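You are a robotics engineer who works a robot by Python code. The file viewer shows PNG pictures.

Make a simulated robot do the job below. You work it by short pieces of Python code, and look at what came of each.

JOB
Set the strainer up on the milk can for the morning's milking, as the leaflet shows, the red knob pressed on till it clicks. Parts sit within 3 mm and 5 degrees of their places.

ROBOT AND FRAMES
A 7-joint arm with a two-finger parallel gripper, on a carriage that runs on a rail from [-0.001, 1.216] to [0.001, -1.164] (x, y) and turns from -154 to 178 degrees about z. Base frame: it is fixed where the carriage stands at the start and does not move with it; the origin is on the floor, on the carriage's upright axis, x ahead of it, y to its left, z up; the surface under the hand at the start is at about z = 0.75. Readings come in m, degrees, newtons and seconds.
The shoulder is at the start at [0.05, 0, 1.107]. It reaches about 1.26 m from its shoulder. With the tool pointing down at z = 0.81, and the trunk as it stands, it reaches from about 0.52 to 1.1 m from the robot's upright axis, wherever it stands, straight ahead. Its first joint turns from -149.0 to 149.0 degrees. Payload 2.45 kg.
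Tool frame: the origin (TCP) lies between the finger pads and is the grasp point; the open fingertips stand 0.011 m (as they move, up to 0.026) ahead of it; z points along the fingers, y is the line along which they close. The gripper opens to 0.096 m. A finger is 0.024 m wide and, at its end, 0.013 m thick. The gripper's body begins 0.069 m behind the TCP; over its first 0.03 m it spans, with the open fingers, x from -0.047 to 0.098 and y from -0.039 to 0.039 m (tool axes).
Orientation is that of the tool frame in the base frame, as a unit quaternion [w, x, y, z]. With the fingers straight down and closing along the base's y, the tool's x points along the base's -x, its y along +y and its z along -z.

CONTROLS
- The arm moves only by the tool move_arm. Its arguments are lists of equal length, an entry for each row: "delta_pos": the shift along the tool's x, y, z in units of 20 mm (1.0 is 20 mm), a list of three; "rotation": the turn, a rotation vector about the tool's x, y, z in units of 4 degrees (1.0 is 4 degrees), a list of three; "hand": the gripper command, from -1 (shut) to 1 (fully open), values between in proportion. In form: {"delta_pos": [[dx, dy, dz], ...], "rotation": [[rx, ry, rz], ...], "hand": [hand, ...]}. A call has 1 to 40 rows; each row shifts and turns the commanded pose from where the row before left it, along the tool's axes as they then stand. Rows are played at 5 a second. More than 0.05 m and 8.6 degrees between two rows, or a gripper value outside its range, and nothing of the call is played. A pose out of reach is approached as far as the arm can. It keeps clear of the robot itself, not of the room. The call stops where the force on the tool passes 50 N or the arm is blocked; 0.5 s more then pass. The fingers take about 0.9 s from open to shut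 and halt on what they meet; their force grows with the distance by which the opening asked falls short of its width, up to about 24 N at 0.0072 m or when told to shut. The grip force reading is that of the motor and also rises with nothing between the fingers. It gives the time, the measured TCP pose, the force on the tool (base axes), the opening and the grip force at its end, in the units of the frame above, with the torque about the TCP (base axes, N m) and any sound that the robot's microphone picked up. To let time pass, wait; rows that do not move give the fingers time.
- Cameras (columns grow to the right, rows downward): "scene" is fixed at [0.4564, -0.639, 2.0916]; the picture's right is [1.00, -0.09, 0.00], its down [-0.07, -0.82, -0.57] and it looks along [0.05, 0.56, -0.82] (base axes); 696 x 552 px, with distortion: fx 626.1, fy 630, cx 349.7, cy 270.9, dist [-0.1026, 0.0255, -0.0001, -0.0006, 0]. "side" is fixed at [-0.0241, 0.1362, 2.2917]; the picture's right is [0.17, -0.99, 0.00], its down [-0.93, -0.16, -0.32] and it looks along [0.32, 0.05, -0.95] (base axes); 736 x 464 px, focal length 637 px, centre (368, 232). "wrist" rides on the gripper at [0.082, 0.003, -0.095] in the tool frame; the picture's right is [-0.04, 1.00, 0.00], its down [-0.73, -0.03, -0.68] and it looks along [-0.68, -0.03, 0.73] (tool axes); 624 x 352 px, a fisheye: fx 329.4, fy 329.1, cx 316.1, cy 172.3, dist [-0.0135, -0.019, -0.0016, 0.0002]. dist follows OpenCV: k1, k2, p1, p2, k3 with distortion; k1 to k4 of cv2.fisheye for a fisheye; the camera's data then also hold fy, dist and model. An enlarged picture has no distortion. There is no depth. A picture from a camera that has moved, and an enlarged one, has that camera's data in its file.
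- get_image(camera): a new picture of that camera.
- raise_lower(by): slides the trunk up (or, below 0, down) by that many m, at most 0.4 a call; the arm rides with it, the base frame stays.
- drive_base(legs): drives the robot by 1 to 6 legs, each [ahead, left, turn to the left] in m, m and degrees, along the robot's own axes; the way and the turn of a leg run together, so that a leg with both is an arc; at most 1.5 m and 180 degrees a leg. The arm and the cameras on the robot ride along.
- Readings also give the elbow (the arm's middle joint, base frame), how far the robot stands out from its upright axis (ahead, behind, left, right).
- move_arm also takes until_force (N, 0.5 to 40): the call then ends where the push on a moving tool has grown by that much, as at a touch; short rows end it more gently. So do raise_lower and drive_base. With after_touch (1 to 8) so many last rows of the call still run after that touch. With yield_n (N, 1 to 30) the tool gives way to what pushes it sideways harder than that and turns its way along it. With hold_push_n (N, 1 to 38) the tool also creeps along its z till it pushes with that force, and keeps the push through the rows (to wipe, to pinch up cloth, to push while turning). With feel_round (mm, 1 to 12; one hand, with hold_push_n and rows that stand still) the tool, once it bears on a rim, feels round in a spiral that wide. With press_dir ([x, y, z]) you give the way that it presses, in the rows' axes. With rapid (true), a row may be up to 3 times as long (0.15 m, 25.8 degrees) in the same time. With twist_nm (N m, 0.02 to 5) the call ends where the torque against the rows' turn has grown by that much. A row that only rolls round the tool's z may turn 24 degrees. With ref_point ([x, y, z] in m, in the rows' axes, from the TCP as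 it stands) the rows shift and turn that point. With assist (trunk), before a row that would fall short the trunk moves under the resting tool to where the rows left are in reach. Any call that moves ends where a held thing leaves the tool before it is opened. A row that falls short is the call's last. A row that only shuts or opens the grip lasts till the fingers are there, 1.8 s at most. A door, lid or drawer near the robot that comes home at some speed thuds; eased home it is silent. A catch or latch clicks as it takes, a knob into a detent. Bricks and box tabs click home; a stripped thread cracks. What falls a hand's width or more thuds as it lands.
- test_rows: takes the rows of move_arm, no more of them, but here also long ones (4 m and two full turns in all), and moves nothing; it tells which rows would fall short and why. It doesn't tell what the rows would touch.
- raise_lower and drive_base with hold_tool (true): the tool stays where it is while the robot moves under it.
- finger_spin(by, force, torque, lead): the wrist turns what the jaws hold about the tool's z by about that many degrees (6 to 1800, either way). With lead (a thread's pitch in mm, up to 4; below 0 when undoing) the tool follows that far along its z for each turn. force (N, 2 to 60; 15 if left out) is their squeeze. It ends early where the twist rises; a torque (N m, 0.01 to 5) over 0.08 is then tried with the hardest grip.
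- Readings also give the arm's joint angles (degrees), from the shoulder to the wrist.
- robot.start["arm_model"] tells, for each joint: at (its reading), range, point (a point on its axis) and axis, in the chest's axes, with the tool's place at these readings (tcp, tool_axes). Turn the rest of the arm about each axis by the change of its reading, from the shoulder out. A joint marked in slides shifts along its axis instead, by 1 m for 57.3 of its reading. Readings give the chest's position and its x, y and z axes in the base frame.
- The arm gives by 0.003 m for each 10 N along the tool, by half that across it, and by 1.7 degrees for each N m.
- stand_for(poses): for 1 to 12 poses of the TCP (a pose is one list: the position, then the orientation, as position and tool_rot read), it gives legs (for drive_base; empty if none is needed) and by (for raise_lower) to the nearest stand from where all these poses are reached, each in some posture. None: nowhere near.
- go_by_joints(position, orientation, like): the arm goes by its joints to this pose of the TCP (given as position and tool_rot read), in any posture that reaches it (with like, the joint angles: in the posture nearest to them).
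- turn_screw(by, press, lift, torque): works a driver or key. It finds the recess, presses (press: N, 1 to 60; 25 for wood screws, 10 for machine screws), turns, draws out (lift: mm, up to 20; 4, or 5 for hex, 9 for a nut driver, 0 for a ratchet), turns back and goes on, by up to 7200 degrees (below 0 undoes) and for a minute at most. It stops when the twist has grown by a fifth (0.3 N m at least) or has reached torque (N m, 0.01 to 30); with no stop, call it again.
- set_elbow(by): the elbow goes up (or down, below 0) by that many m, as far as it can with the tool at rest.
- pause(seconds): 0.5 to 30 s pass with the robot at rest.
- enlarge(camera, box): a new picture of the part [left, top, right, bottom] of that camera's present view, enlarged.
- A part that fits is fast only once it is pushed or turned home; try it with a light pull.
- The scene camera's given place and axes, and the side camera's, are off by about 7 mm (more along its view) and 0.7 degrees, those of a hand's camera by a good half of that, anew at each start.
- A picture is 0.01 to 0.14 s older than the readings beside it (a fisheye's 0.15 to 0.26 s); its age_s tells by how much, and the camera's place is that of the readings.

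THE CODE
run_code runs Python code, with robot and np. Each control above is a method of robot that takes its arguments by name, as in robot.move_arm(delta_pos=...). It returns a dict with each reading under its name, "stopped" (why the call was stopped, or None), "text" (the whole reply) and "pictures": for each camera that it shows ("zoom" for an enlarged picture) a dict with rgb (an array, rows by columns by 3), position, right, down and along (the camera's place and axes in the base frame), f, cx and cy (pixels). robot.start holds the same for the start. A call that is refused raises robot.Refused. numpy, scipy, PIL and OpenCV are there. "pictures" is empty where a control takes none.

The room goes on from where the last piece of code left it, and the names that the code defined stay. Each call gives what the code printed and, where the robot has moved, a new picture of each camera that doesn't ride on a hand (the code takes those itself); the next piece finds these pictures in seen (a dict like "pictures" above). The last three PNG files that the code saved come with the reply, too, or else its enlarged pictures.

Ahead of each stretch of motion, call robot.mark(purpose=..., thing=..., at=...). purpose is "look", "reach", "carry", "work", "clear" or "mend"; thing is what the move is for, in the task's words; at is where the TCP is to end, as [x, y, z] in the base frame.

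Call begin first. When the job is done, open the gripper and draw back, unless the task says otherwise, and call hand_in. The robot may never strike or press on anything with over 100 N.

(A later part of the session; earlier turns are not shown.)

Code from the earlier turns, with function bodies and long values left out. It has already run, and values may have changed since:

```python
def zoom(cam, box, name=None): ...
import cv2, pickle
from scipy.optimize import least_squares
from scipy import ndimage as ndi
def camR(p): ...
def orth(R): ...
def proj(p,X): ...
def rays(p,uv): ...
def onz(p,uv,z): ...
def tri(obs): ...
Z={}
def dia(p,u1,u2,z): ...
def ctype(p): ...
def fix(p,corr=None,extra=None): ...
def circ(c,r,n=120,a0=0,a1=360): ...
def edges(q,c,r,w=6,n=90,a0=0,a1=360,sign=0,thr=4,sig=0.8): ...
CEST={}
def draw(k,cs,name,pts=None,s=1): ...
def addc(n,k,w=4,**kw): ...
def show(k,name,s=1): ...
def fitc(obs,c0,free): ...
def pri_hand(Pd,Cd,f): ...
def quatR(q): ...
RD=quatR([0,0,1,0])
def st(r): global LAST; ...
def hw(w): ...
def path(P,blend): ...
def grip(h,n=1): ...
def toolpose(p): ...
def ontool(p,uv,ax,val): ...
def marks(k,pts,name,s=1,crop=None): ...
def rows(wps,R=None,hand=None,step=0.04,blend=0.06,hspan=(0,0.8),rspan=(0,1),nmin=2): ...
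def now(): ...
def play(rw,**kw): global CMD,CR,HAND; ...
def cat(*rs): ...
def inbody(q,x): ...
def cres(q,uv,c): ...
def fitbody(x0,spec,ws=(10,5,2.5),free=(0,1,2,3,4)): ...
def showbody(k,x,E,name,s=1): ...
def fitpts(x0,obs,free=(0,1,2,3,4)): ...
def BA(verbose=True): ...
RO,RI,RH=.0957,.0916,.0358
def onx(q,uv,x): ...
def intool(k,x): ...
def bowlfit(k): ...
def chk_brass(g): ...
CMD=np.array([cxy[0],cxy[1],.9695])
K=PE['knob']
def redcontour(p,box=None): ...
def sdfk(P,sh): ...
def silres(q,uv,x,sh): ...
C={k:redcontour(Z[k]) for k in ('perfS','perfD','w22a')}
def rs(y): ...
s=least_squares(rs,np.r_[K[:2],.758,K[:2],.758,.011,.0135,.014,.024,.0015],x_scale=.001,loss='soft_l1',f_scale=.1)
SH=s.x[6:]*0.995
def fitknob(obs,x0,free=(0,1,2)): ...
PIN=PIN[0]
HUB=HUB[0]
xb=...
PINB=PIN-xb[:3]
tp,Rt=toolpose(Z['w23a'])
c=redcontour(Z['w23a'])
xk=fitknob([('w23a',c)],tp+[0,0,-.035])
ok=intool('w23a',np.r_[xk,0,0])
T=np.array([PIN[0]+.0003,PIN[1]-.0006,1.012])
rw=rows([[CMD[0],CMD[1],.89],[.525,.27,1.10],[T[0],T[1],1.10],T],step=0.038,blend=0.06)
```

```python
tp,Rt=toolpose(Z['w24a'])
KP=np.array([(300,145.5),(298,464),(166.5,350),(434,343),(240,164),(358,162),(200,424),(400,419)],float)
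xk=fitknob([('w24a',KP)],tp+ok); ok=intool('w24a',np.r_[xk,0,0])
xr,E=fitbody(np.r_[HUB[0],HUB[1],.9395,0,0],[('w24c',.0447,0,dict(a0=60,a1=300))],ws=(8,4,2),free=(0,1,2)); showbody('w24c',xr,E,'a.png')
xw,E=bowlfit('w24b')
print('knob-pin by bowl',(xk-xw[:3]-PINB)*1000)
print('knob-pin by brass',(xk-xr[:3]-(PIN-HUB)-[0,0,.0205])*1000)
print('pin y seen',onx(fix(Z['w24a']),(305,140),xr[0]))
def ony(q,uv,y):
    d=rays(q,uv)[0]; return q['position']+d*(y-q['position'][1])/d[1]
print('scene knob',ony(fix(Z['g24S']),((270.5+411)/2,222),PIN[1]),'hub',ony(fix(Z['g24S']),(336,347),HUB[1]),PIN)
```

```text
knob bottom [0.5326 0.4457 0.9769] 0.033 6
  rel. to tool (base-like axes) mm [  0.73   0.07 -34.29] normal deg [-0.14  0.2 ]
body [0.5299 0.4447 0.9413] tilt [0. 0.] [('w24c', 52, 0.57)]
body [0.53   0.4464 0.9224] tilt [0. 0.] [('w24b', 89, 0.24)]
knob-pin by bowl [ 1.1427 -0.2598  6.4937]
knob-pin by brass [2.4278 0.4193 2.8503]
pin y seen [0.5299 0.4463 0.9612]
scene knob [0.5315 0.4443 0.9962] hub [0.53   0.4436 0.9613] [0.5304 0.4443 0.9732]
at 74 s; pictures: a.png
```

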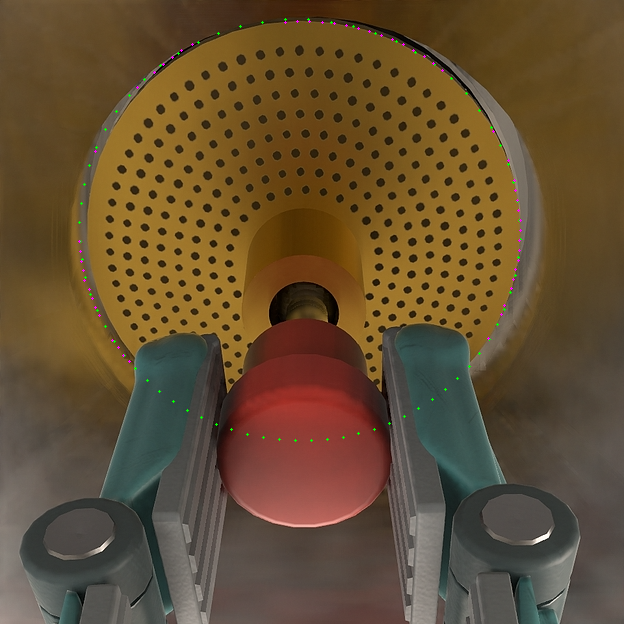

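```python
robot.mark(purpose="work",thing="red knob",at=[0.5300,0.4443,0.995])
c0=CMD.copy(); cxy=c0+[-.001,.0004,0]
r=play(rows([cxy+[0,0,-.003],cxy+[0,0,-.019]],step=0.003,blend=0.0015),until_force=5)
def chk_knob(g):
    Z[g+'a']=zoom('wrist',[240,60,390,210],'a.png');Z[g+'b']=zoom('wrist',[40,0,590,260]);Z['g'+g[1:]+'S']=zoom('scene',[315,135,365,180],'c.png')
    tp,Rt=toolpose(Z[g+'a']); xw,E=bowlfit(g+'b'); print('knob bottom - pin top',(tp+Rt.apply(RD.inv().apply(ok))-xw[:3]-PINB)*1000)
chk_knob('w25')
```

```text
t 77.0 pos [0.5301 0.4458 0.995 ] rot [ 0.23  0.23 -0.23] F [-0.6, -0.1, -1.3] M [0.01, -0.02, -0.02] w 0.0276 gf 24.3 stop stopped in row 9: the force on the tool changed by as much as was asked; the commanded pose now lies on the row's line, as far along as the tool got
  > joints allow a turn about the tool's z of: [160.0, -180.0]
  > heard: snap
  > stopped in row 9: the force on the tool changed by as much as was asked; the commanded pose now lies on the row's line, as far along as the tool got
   cmd [0.5297 0.4441 0.993 ] cam-pose [0.5282 0.446  0.9945] [ 0.19  0.26 -0.2 ]
body [0.5276 0.446  0.9246] tilt [0. 0.] [('w25b', 88, 0.24)]
knob bottom - pin top [ -0.2367   0.6285 -12.4128]
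at 77 s; pictures: scene, side, a.png, c.png
```

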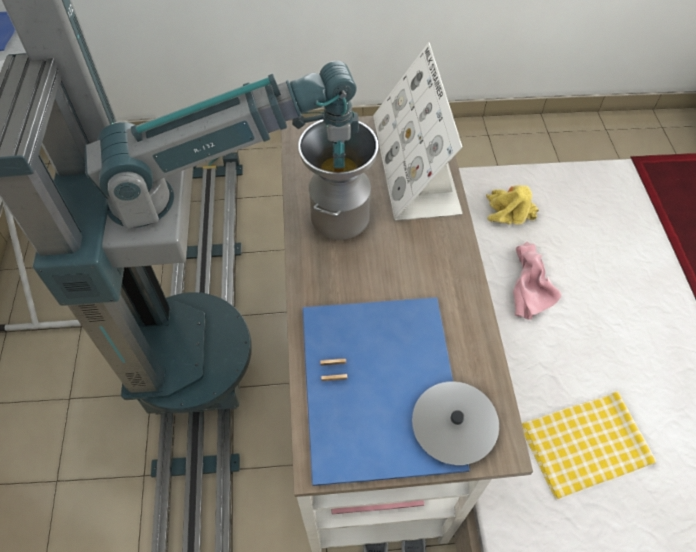

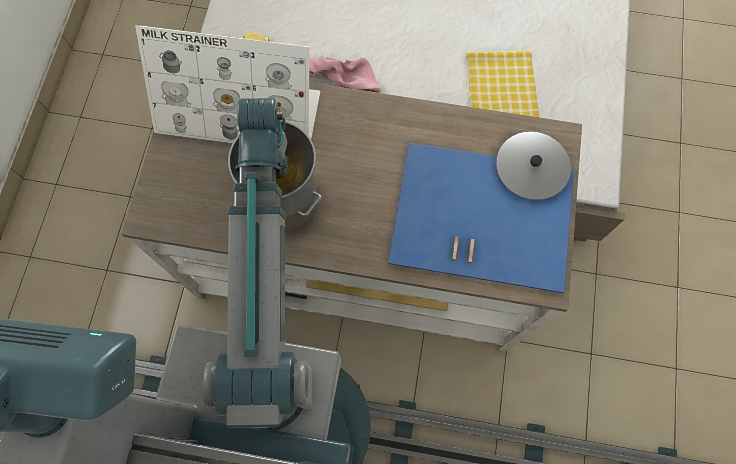

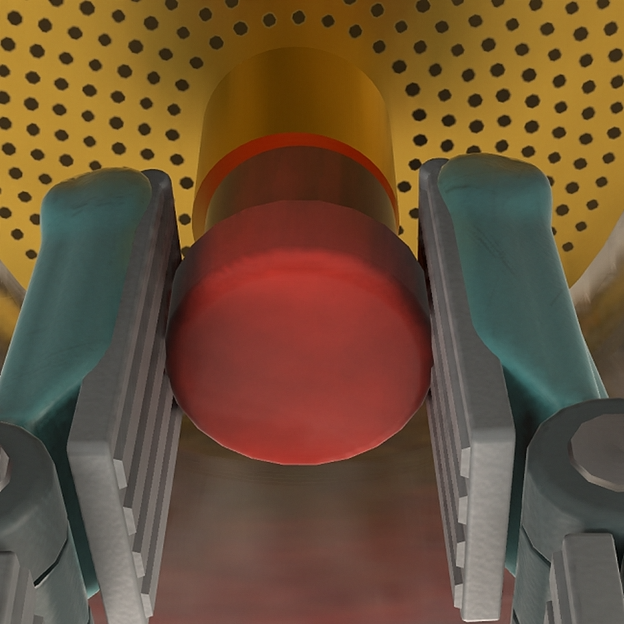

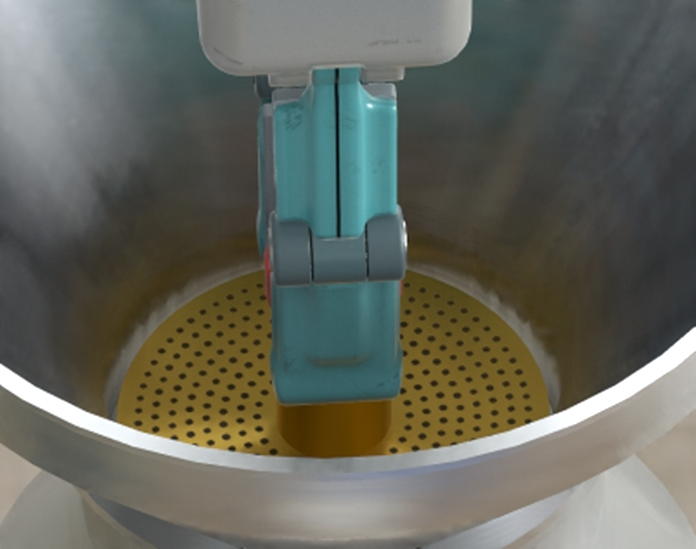

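```python
CMD=np.array([cxy[0],cxy[1],.9952])
r=play(rows([CMD+[0,0,.003]],step=0.002),until_force=4)
chk_knob('w26')
a=Z['w25a']['rgb'].astype(np.float32).mean(2); b_=Z['w26a']['rgb'].astype(np.float32).mean(2)
print('brass shift in the wrist picture',cv2.phaseCorrelate(a[0:140,0:190],b_[0:140,0:190]),cv2.phaseCorrelate(a[0:140,410:620],b_[0:140,410:620]))
```

```text
t 78.1 pos [0.5292 0.4463 0.9977] rot [ 0.23  0.23 -0.23] F [0.6, 0.3, -0.5] M [-0.03, -0.03, 0.02] w 0.0276 gf 23.9 stop None
  > joints allow a turn about the tool's z of: [160.0, -180.0]
   cmd [0.5297 0.4441 0.9982] cam-pose [0.5314 0.446  0.9977] [ 0.21  0.12 -0.17]
body [0.53   0.4459 0.9254] tilt [0. 0.] [('w26b', 88, 0.23)]
knob bottom - pin top [  0.6731   0.6696 -10.0454]
brass shift in the wrist picture ((-0.024962018248302797, 0.009817361750975806), 0.9881477903022811) ((-0.023218231681752854, -0.06947144855793397), 0.9857016070880027)
at 78 s; pictures: scene, side, a.png, c.png
```

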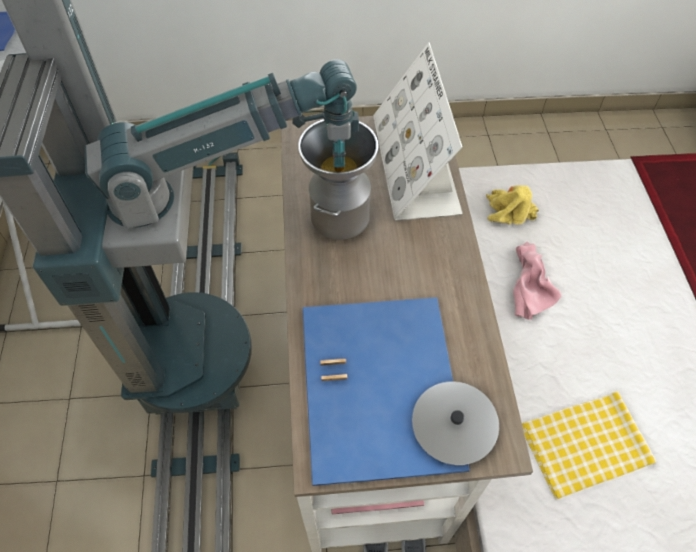

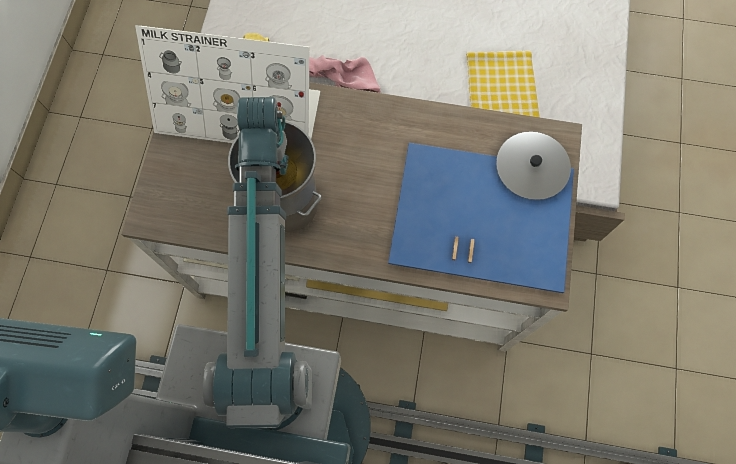

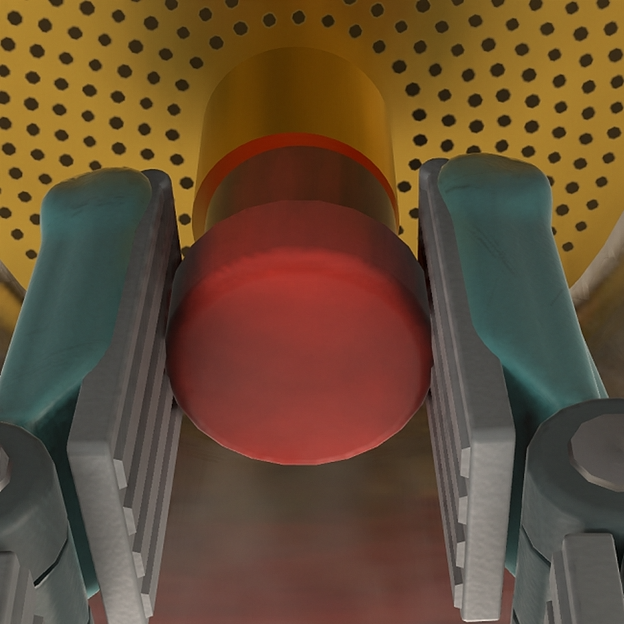

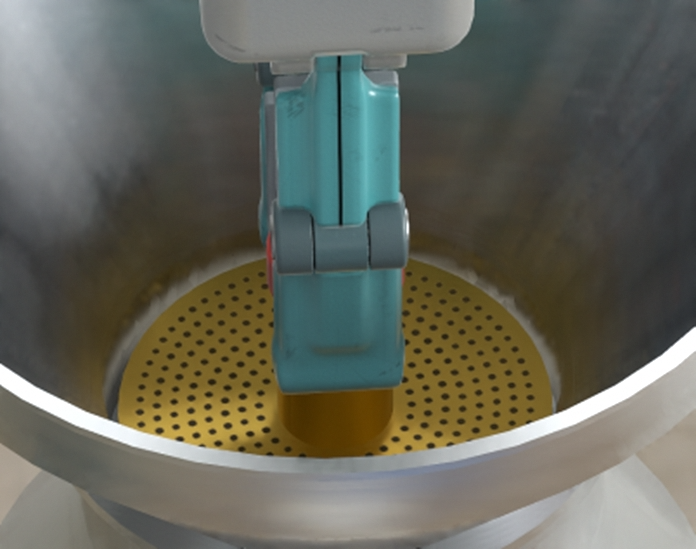

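```python
r=play(rows([CMD+[0,0,-.0055]],step=0.002))
if r['stopped'] is None and r['contact_force'][2]>2:
    robot.mark(purpose="clear",thing="red knob",at=[0.53,0.444,1.09])
    grip(hw(.042))
    L=CEST['lid']
    robot.mark(purpose="reach",thing="lid",at=[float(L[0]),float(L[1]),0.81])
    rw=rows([[CMD[0],CMD[1],1.10],[.585,.28,1.10],[L[0],L[1],.91],[L[0]-.0003,L[1]-.0008,.841]],hand=hw(.048),step=0.042,blend=0.06,hspan=(0.15,0.7))
    print(robot.test_rows(**rw)['text'],len(rw['hand']))
    r=play(rw)
    Z['w27a']=zoom('wrist',[240,50,390,200],'a.png');Z['w27b']=zoom('wrist',[90,0,540,260]);Z['g27S']=zoom('scene',[300,115,380,190],'b.png');Z['g27D']=zoom('side',[220,115,330,205],'c.png')
```

```text
t 79.2 pos [0.5295 0.446  0.9936] rot [ 0.23  0.23 -0.23] F [-0.3, 1.0, 2.4] M [0.0, 0.01, 0.0] w 0.0276 gf 24.2 stop None
  > joints allow a turn about the tool's z of: [160.0, -180.0]
   cmd [0.5297 0.4441 0.9927] cam-pose [0.5293 0.4458 0.9941] [ 0.19  0.15 -0.24]
t 80.0 pos [0.5304 0.4453 0.9927] rot [ 0.23  0.23 -0.23] F [1.2, -0.1, -0.5] M [0.02, -0.02, -0.01] w 0.0422 gf 0.1 stop None
  > mean force: [0.18, 0.01, 1.15]
  > joints allow a turn about the tool's z of: [160.0, -180.0]
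   cmd [0.5297 0.4441 0.9927] cam-pose [0.5298 0.4453 0.9918] [ 0.19  0.2  -0.2 ]
every row is in reach 22
t 84.9 pos [ 0.7424 -0.1675  0.8416] rot [ 0.   -0.11  0.  ] F [0.1, 0.1, 0.4] M [-0.03, 0.03, 0.01] w 0.0479 gf 0.1 stop None
  > joints allow a turn about the tool's z of: [210.0, -130.0]
   cmd [ 0.7411 -0.1704  0.841 ] cam-pose [ 0.743  -0.1673  0.8412] [ 0.03 -0.04 -0.11]
at 85 s; pictures: scene, side, a.png, b.png, c.png
```

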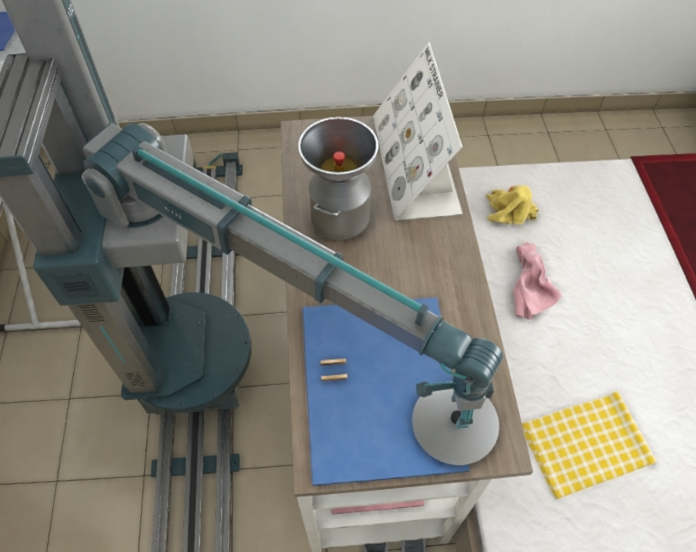

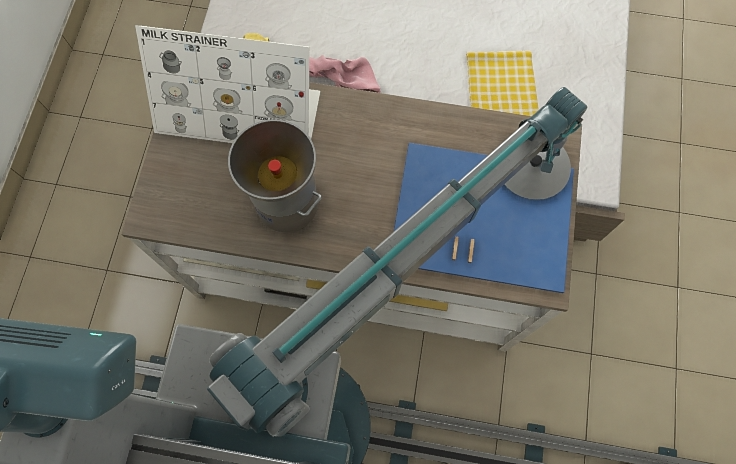

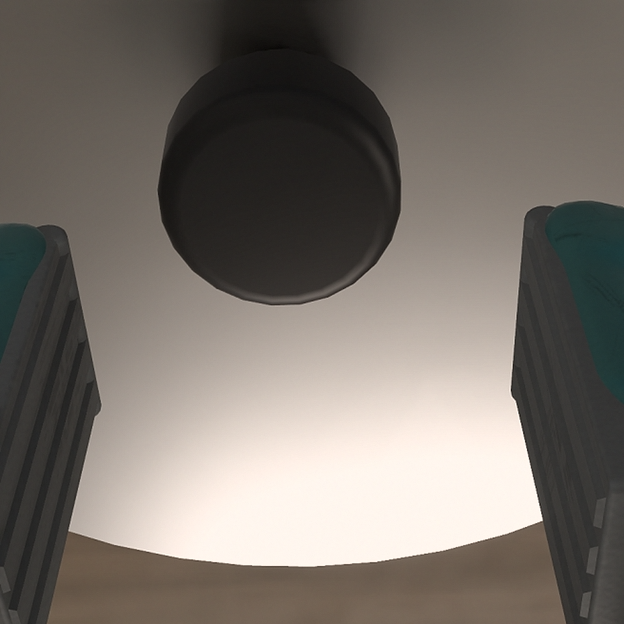

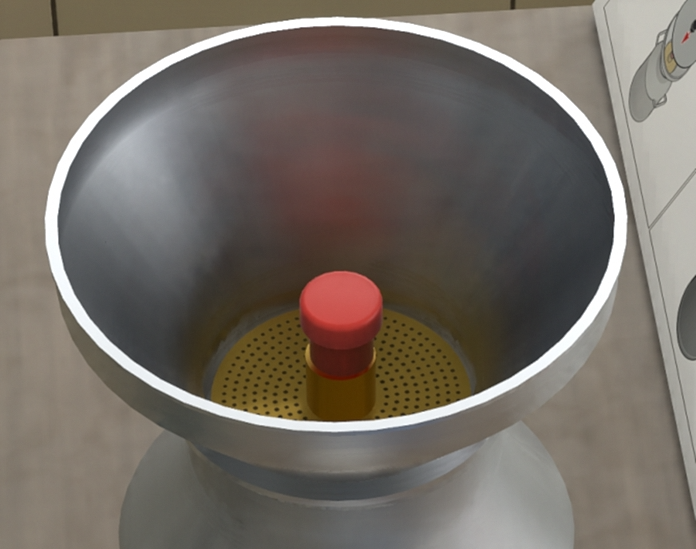

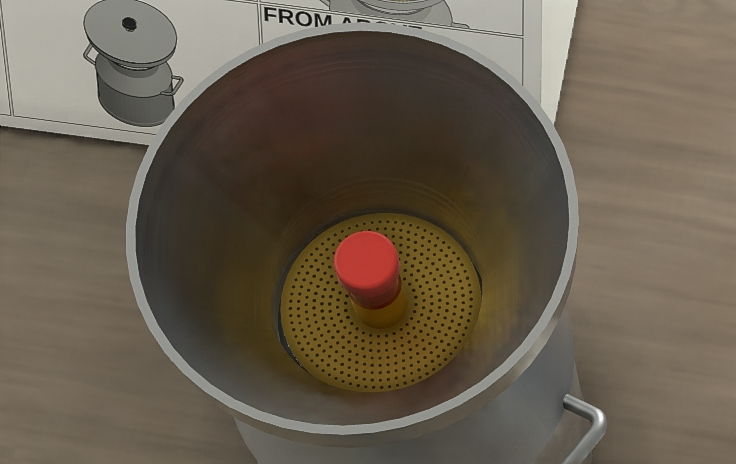

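```python
xk=fitknob([('g27S',np.array([(341,271),(300,303),(383,303)],float)),('g27D',np.array([(366,231.5),(335,262),(399.5,263)],float))],HUB); print('hub top',HUB,'can',CEST['canO'])
xl,E=fitbody(np.r_[L[:3],0,0],[('w27b',.0965,0,dict(thr=3))],ws=(10,5,2),free=(0,1,2)); ol=intool('w27b',xl); showbody('w27b',xl,E,'a.png')
print('lid knob base',onx(fix(Z['w0d']),(100,387),L[0]),ony(fix(Z['w0d']),(100,387),L[1]))
```

```text
knob bottom [0.5304 0.4448 0.9614] 0.21 3
hub top [0.5301 0.4436 0.961 ] can [0.5308 0.4448 0.95   0.0578]
body [ 0.7408 -0.1699  0.7641] tilt [0. 0.] [('w27b', 78, 0.12)]
  rel. to tool (base-like axes) mm [ -2.24  -2.65 -77.02] normal deg [0.04 0.03]
lid knob base [ 0.7414 -0.1692  0.7774] [ 0.7415 -0.1696  0.7772]
at 85 s; pictures: a.png
```

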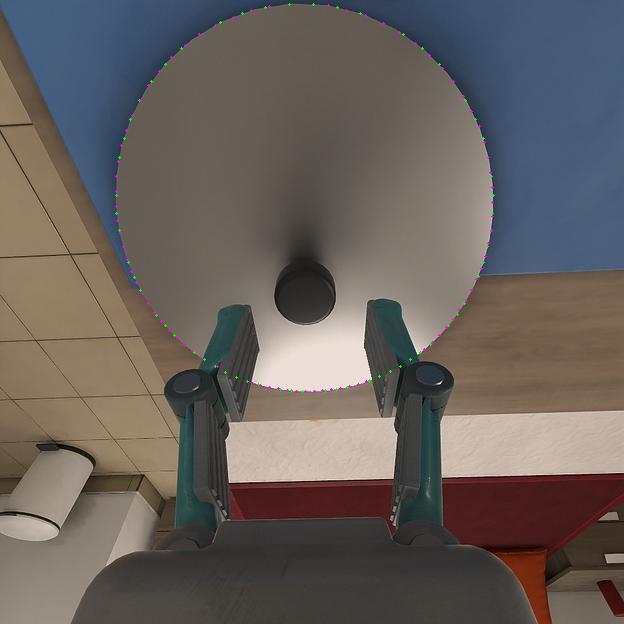

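```python
play(rows([CMD+[-.0017,-.002,-.031]],step=0.015,hand=hw(.042)))
grip(-1)
Z['w28a']=zoom('wrist',[90,0,540,260]); Z['w28b']=zoom('wrist',[240,60,390,210],'b.png'); tp,Rt=toolpose(Z['w28a'])
xl,E=fitbody(np.r_[tp+[0,0,-.046],0,0],[('w28a',.0965,0,dict(thr=3,a0=35,a1=325))],ws=(10,5,2),free=(0,1,2)); ol=intool('w28a',xl); showbody('w28a',xl,E,'a.png')
```

```text
t 86.4 pos [ 0.7389 -0.1716  0.8091] rot [ 0.   -0.11  0.  ] F [-0.5, 0.2, 0.9] M [-0.02, 0.0, 0.07] w 0.0428 gf 0.0 stop None
  > joints allow a turn about the tool's z of: [210.0, -130.0]
   cmd [ 0.7394 -0.1724  0.81  ] cam-pose [ 0.7404 -0.1716  0.8103] [ 0.08 -0.06 -0.05]
t 87.2 pos [ 0.739  -0.1714  0.8089] rot [ 0.   -0.11  0.  ] F [0.5, -0.5, 0.1] M [0.03, 0.04, 0.02] w 0.0296 gf 24.0 stop None
  > mean force: [-0.03, -0.23, -0.25]
  > joints allow a turn about the tool's z of: [210.0, -130.0]
   cmd [ 0.7394 -0.1724  0.81  ] cam-pose [ 0.7405 -0.1714  0.8102] [ 0.11 -0.06 -0.05]
body [ 0.7416 -0.1714  0.7679] tilt [0. 0.] [('w28a', 80, 0.2)]
  rel. to tool (base-like axes) mm [  1.02  -0.11 -42.29] normal deg [0.06 0.11]
at 87 s; pictures: scene, side, b.png, a.png
```

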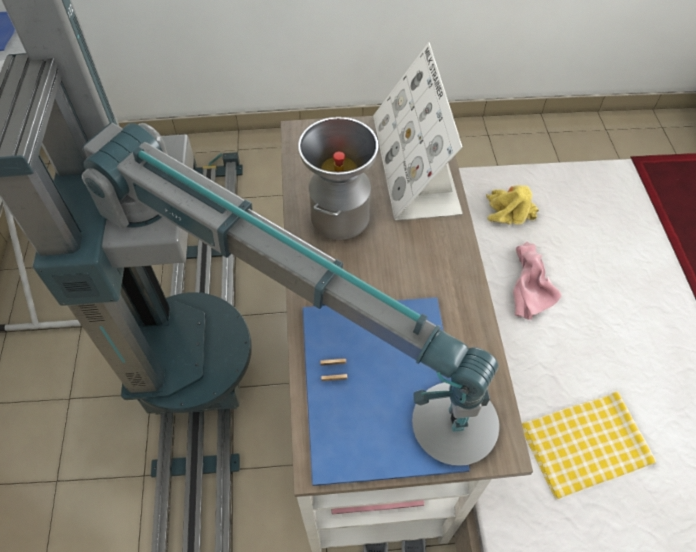

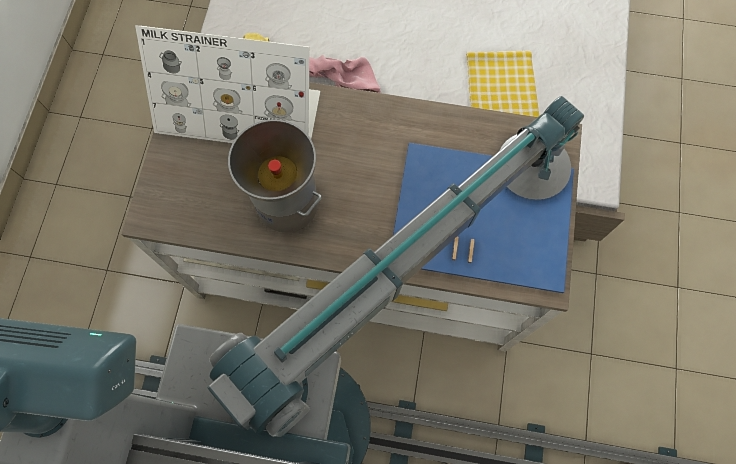

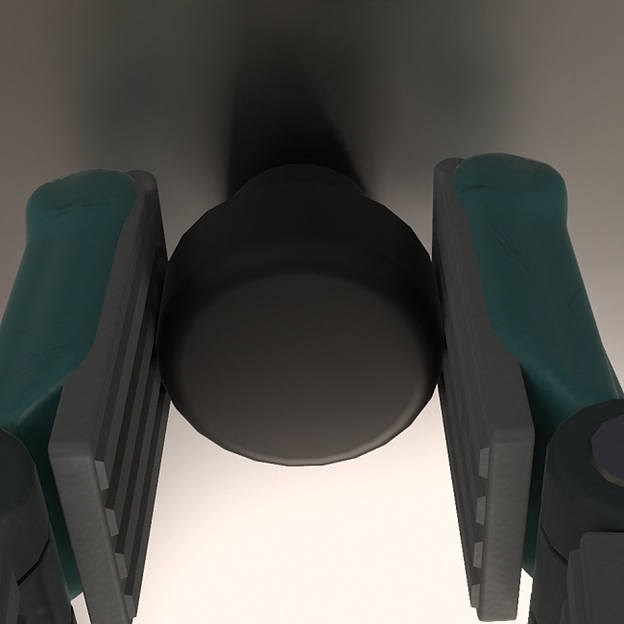

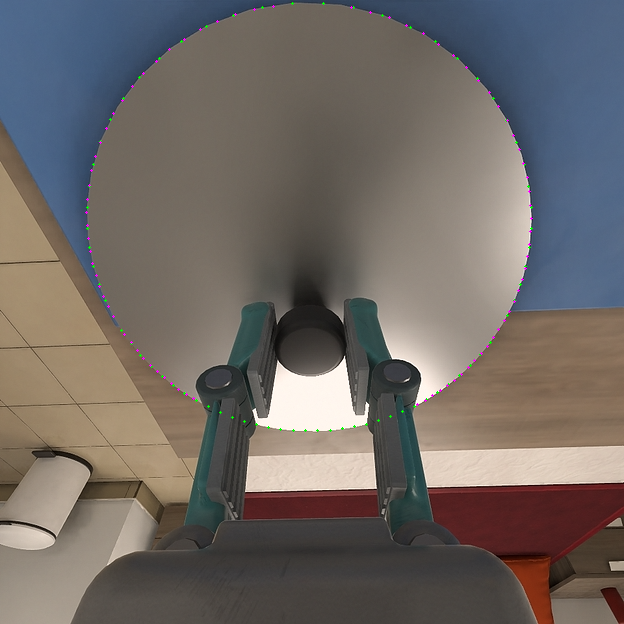

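```python
robot.mark(purpose="carry",thing="lid",at=[0.529,0.4447,1.07])
r=play(rows([CMD+[0,0,.03]],step=0.012))
def lidfit(g):
    Z[g+'a']=zoom('wrist',[90,0,540,260]); tp,Rt=toolpose(Z[g+'a'])
    x,E=fitbody(np.r_[tp+ol,0,0],[(g+'a',.0965,0,dict(thr=3,a0=35,a1=325))],ws=(8,4,2)); o=intool(g+'a',x); showbody(g+'a',x,E,'a.png'); return x,o
x,o=lidfit('w29')
if abs(o-ol).max()<.002 and np.degrees(abs(x[3:]).max())<2:
    T=np.array([.5288,.4438,1.086])
    rw=rows([[CMD[0],CMD[1],.89],[.57,.19,1.125],[T[0],T[1],1.125],T],step=0.035,blend=0.05)
    print(robot.test_rows(**rw)['text'],len(rw['hand']))
    r=play(rw); x,o=lidfit('w30')
    Z['g30S']=zoom('scene',[290,95,390,195],'b.png');Z['g30D']=zoom('side',[215,105,335,205],'c.png')
```

```text
t 88.6 pos [ 0.7387 -0.1701  0.8395] rot [ 0.   -0.11  0.  ] F [-1.1, 0.5, -1.4] M [0.04, -0.01, 0.0] w 0.0296 gf 24.1 stop None
  > joints allow a turn about the tool's z of: [210.0, -130.0]
   cmd [ 0.7394 -0.1724  0.84  ] cam-pose [ 0.7402 -0.1705  0.8395] [-0.    0.07 -0.05]
body [ 0.7412 -0.1705  0.7972] tilt [-0.15  0.12] [('w29a', 79, 0.06)]
  rel. to tool (base-like axes) mm [  1.01  -0.06 -42.3 ] normal deg [0.06 0.15]
every row is in reach 25
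t 94.2 pos [0.529  0.4445 1.0855] rot [ 0.   -0.11  0.  ] F [-0.2, -0.9, -2.5] M [-0.02, -0.03, -0.01] w 0.0296 gf 23.5 stop None
  > joints allow a turn about the tool's z of: [160.0, -180.0]
   cmd [0.5288 0.4438 1.086 ] cam-pose [0.5312 0.4446 1.0867] [0.04 0.02 0.01]
body [0.5322 0.4446 1.0444] tilt [-0.11  0.08] [('w30a', 76, 0.22)]
  rel. to tool (base-like axes) mm [  1.04  -0.04 -42.3 ] normal deg [0.06 0.16]
at 94 s; pictures: scene, side, a.png, b.png, c.png
```

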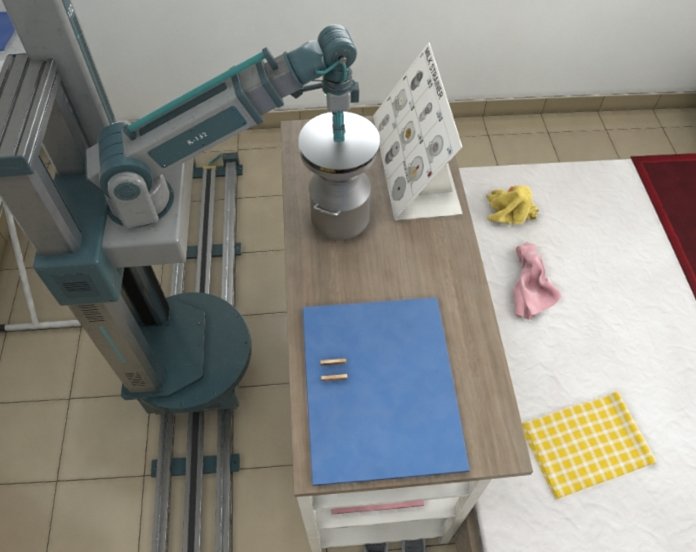

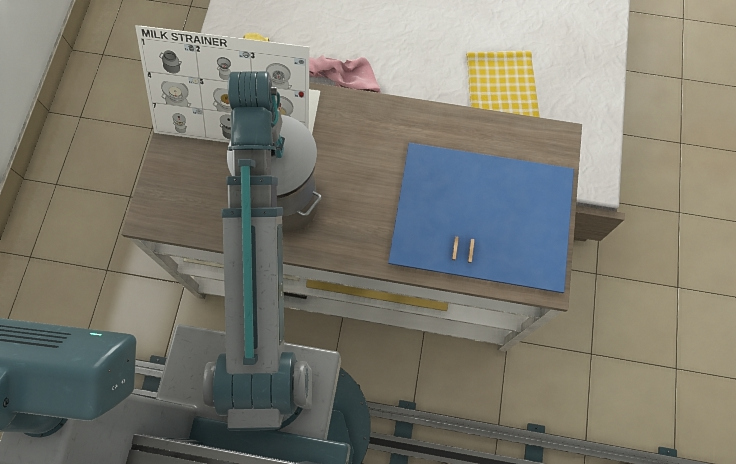

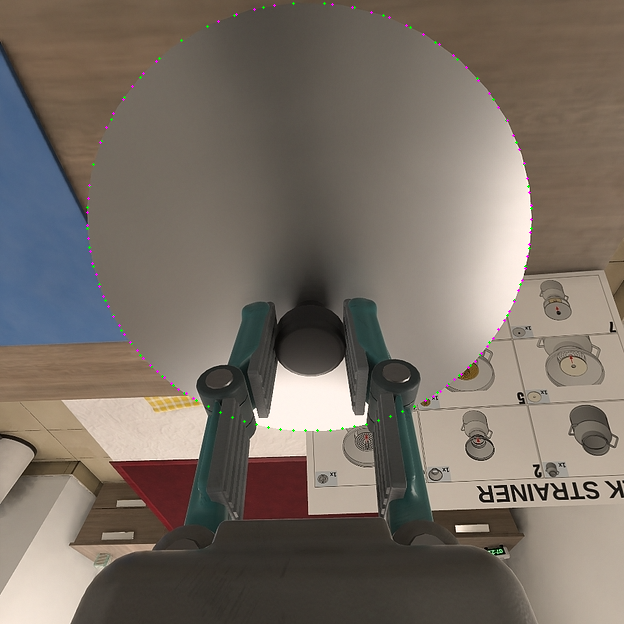

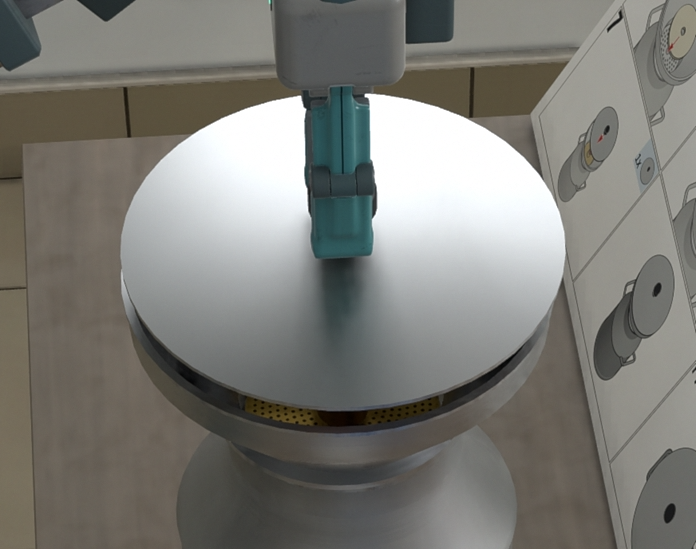

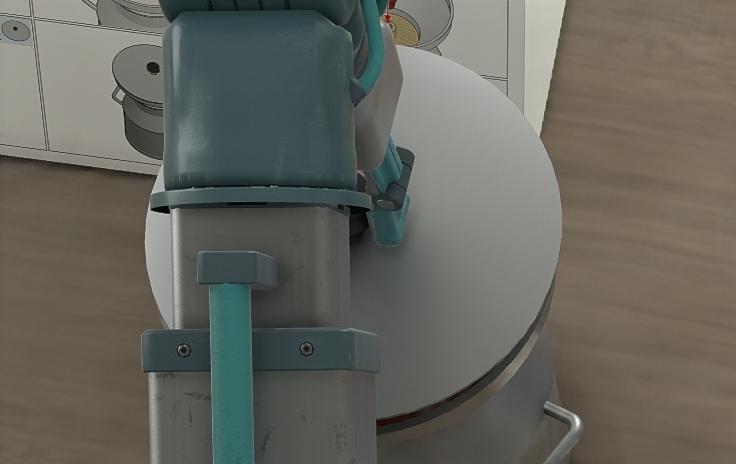

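```python
def lidfixed(g,x0):
    x,E=fitbody(np.r_[x0[:3],0,0],[(g+'S',.0968,0,dict(a0=-30,a1=75,sign=-1)),(g+'S',.0968,0,dict(a0=100,a1=205,sign=-1)),(g+'D',.0968,0,dict(a0=-130,a1=-25,sign=-1)),(g+'D',.0968,0,dict(a0=78,a1=105,sign=-1))],ws=(6,3,2),free=(0,1,2))
    print('  free radius',fitc([(fix(Z[k]),uv) for k,c,uv in E],np.r_[x[:3],.0968],[0,1,2,3]))
    showbody(g+'S',x,E,'a.png'); showbody(g+'D',x,E,'b.png'); return x
xl=lidfixed('g30',np.array([.5305,.4445,1.044])); print(xb)
```

```text
body [0.5309 0.4425 1.0443] tilt [0. 0.] [('g30S', 90, 0.24), ('g30S', 83, 0.24), ('g30D', 80, 0.24), ('g30D', 82, 0.24)]
  free radius (array([0.5309, 0.4425, 1.0443, 0.0968]), 0.11297119986079796)
[ 0.529   0.4446  0.9252 -0.0017  0.0014]
at 94 s; pictures: a.png, b.png
```

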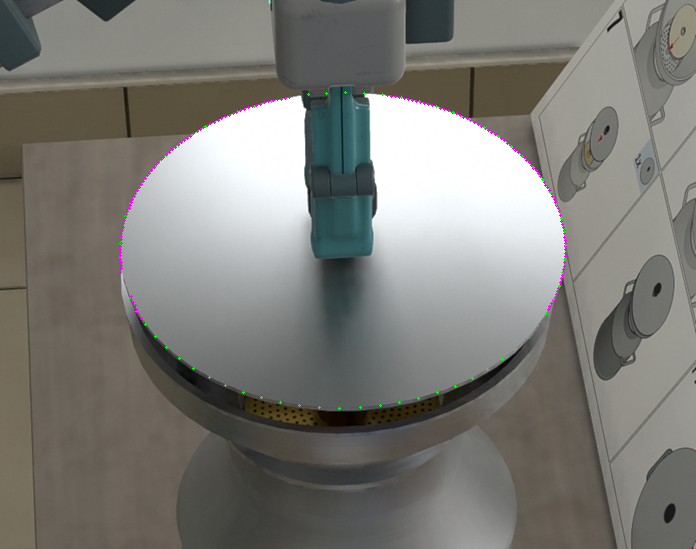

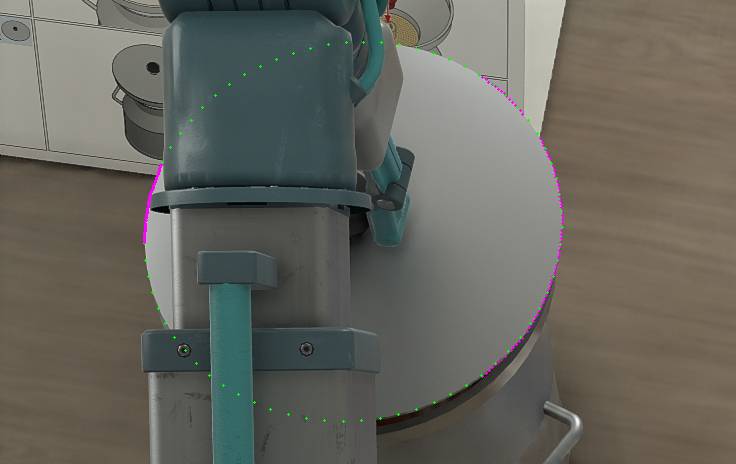

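```python
c0=CMD.copy(); cxy=c0+[-.0011,.0019,0]
r=play(rows([cxy+[0,0,-.004],cxy+[0,0,-.020]],step=0.003,blend=0.002),until_force=5)
Z['g31S']=zoom('scene',[290,95,390,195]);Z['g31D']=zoom('side',[215,105,335,205])
x,o=lidfit('w31')
xl=lidfixed('g31',np.array([.5297,.4445,1.0275]))
```

```text
t 96.8 pos [0.5293 0.4463 1.0681] rot [ 0.   -0.11  0.  ] F [-0.3, 0.2, -0.8] M [0.02, 0.01, 0.0] w 0.0296 gf 23.9 stop stopped in row 9: the force on the tool changed by as much as was asked; the commanded pose now lies on the row's line, as far along as the tool got
  > joints allow a turn about the tool's z of: [160.0, -180.0]
  > stopped in row 9: the force on the tool changed by as much as was asked; the commanded pose now lies on the row's line, as far along as the tool got
   cmd [0.5277 0.4457 1.066 ] cam-pose [0.5293 0.4468 1.0688] [ 0.04 -0.03 -0.08]
body [0.5303 0.4468 1.0266] tilt [-0.14  0.01] [('w31a', 74, 0.11)]
  rel. to tool (base-like axes) mm [  1.03  -0.04 -42.29] normal deg [0.04 0.17]
body [0.5307 0.4456 1.0271] tilt [0. 0.] [('g31S', 90, 0.13), ('g31S', 84, 0.25), ('g31D', 84, 0.23), ('g31D', 85, 0.24)]
  free radius (array([0.5307, 0.4456, 1.0271, 0.0968]), 0.10957877056763654)
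at 97 s; pictures: scene, side, a.png, b.png
```

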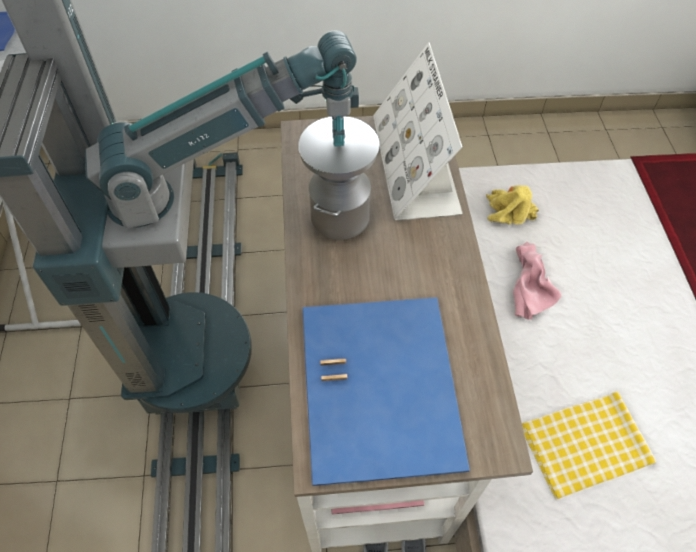

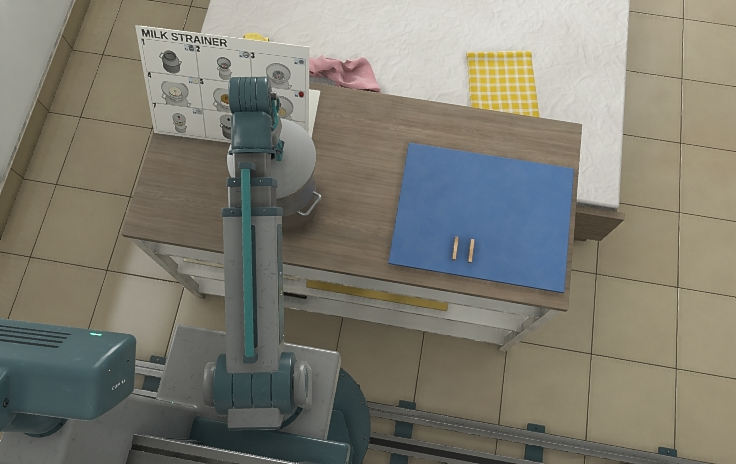

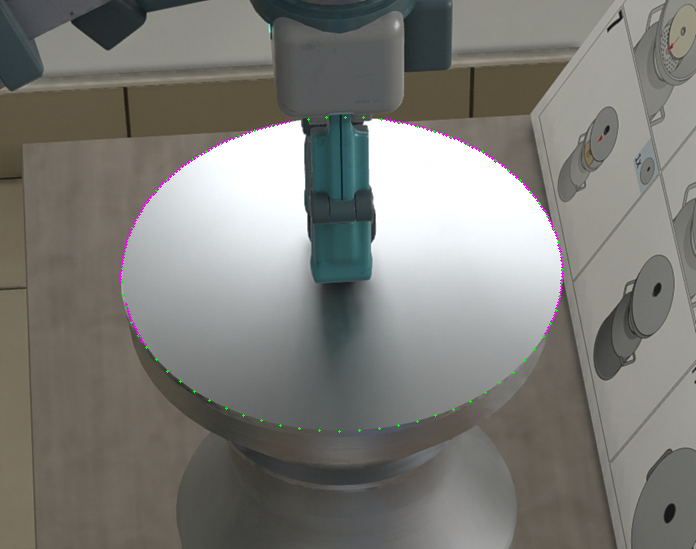

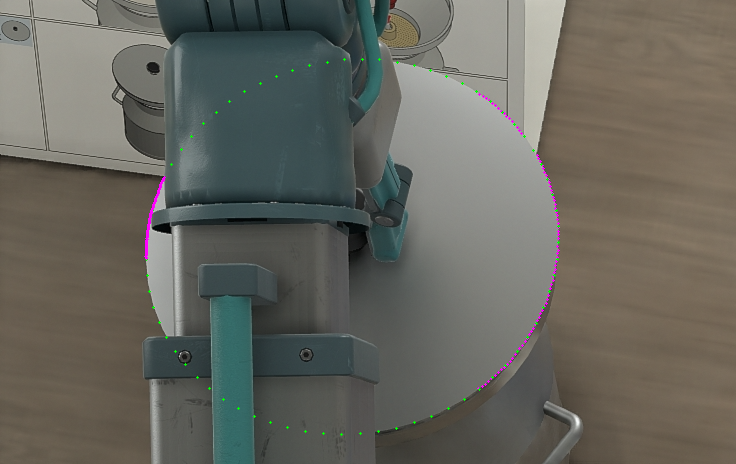

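```python
CMD=np.array([cxy[0],cxy[1],1.0685])
robot.mark(purpose="clear",thing="lid",at=[0.53,0.445,1.20])
grip(hw(.05))
r=play(rows([[CMD[0],CMD[1],1.20]],hand=1.0,step=0.04))
Z['g32S']=zoom('scene',[290,95,390,195]);Z['g32D']=zoom('side',[215,105,335,205])
xl=lidfixed('g32',xl)
Z['w32a']=zoom('wrist',[90,0,540,230])
x,E=fitbody(xl,[('w32a',.0965,0,dict(thr=3))],ws=(8,4,2)); showbody('w32a',x,E,'a.png')
zoom('scene',[270,90,470,250],'b.png'); zoom('side',[190,100,370,245],'c.png')
```

```text
t 97.5 pos [0.5293 0.4463 1.0681] rot [ 0.   -0.11  0.  ] F [0.1, 0.1, -0.6] M [-0.01, 0.02, 0.0] w 0.0497 gf 0.0 stop None
  > mean force: [-0.21, -0.17, -0.11]
  > joints allow a turn about the tool's z of: [160.0, -180.0]
   cmd [0.5277 0.4457 1.0685] cam-pose [0.5292 0.4468 1.0688] [ 0.03 -0.03 -0.09]
t 98.6 pos [0.53   0.4482 1.1228] rot [ 0.   -0.11  0.  ] F [-0.2, 0.3, 0.3] M [0.02, 0.0, -0.01] w 0.0788 gf 0.1 stop None
  > out of reach, approached as far as the arm can: row 3 (row 3: joint 6 at its end (1 is at the shoulder); short by 0.011 m and 0.0 degrees)
  > joints allow a turn about the tool's z of: [160.0, -180.0]
   cmd [0.5277 0.4457 1.2   ] cam-pose [0.5286 0.4475 1.1226] [ 0.01 -0.02 -0.1 ]
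body [0.5307 0.4456 1.0271] tilt [0. 0.] [('g32S', 90, 0.02), ('g32S', 84, 0.23), ('g32D', 84, 0.23), ('g32D', 32, 0.01)]
  free radius (array([0.5307, 0.4456, 1.0271, 0.0968]), 0.021502011591574555)
body [0.5296 0.4461 1.0306] tilt [-0.27  0.18] [('w32a', 73, 0.07)]
at 99 s; pictures: scene, side, a.png, b.png, c.png
```

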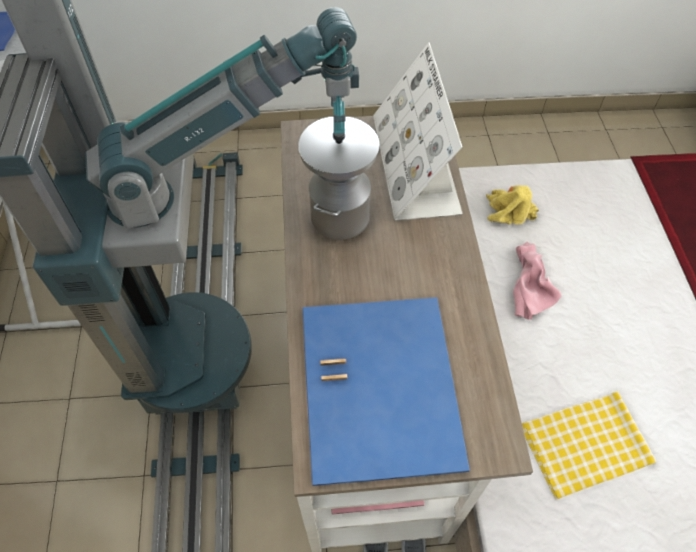

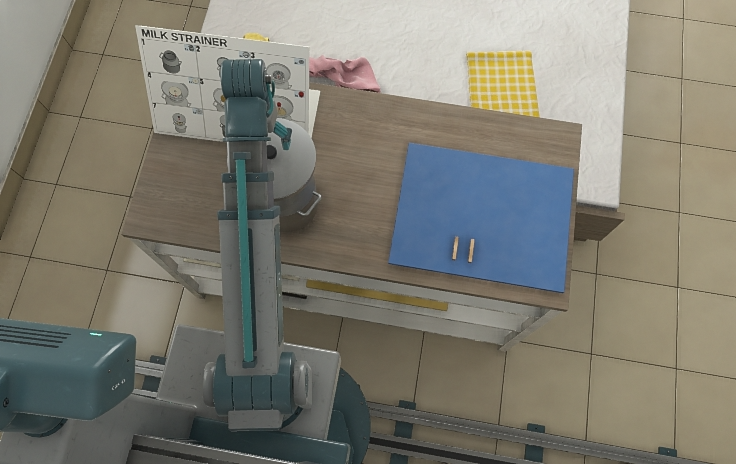

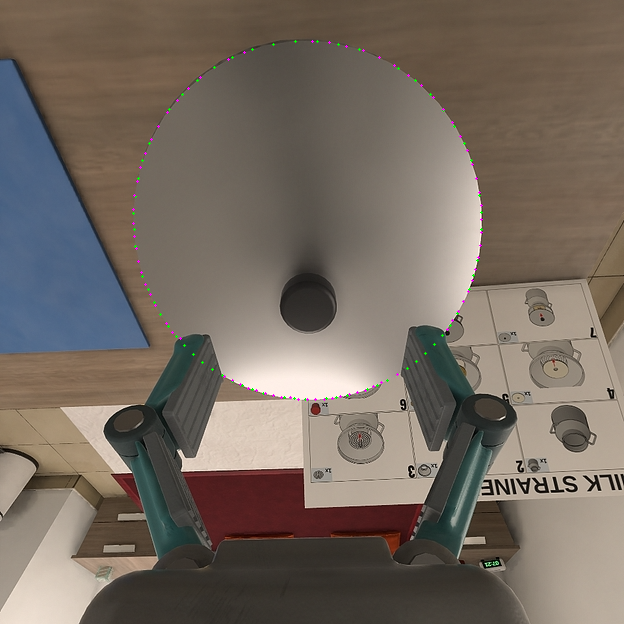

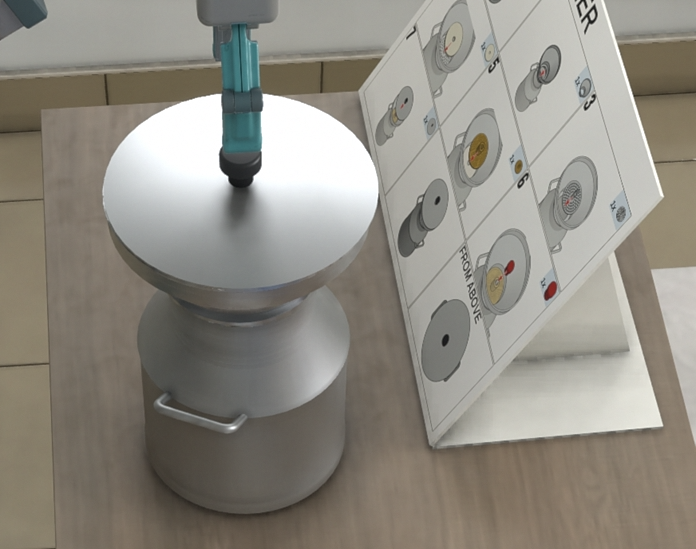

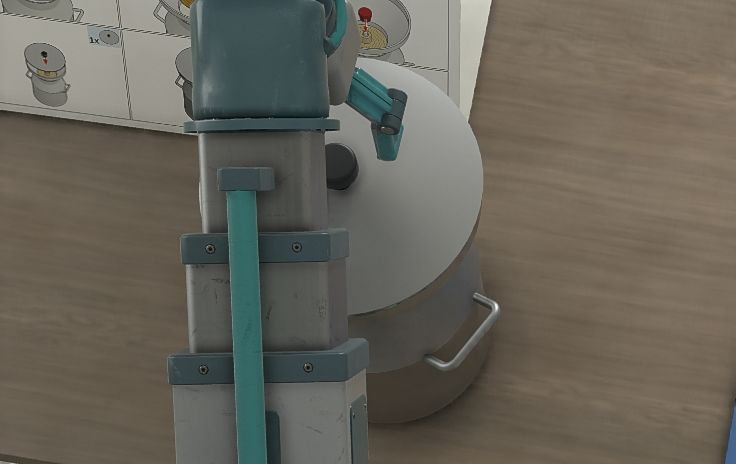

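```python
CMD=np.array([.529,.4475,1.1226]); HAND=hw(.079)
rw=rows([[.58,.22,1.118]],hand=1.0,step=0.04)
t=robot.test_rows(**rw)['text']; print(t)
if 'every row' in t:
    robot.mark(purpose="clear",thing="lid",at=[0.58,0.22,1.118])
    r=play(rw)
    Z['g33S']=zoom('scene',[290,95,390,195]);Z['g33D']=zoom('side',[215,105,335,205])
    x,E=fitbody(xl,[('g33S',.0968,0,dict(a0=-30,a1=205,sign=-1)),('g33D',.0968,0,dict(a0=-130,a1=110))],ws=(3,2))
    zoom('scene',[270,90,470,250],'b.png'); zoom('side',[190,100,370,245],'c.png')
```

```text
every row is in reach
t 100.8 pos [0.5787 0.2177 1.116 ] rot [ 0.11 -0.34 -0.11] F [0.3, -0.7, -0.3] M [-0.04, -0.01, -0.03] w 0.0958 gf 0.2 stop None
  > joints allow a turn about the tool's z of: [180.0, -150.0]
   cmd [0.58  0.22  1.118] cam-pose [0.5799 0.2187 1.1186] [ 0.16 -0.25 -0.02]
body [0.5301 0.4454 1.0281] tilt [-0.14  0.03] [('g33S', 13, 0.55), ('g33D', 74, 0.22)]
at 101 s; pictures: scene, side, b.png, c.png
```

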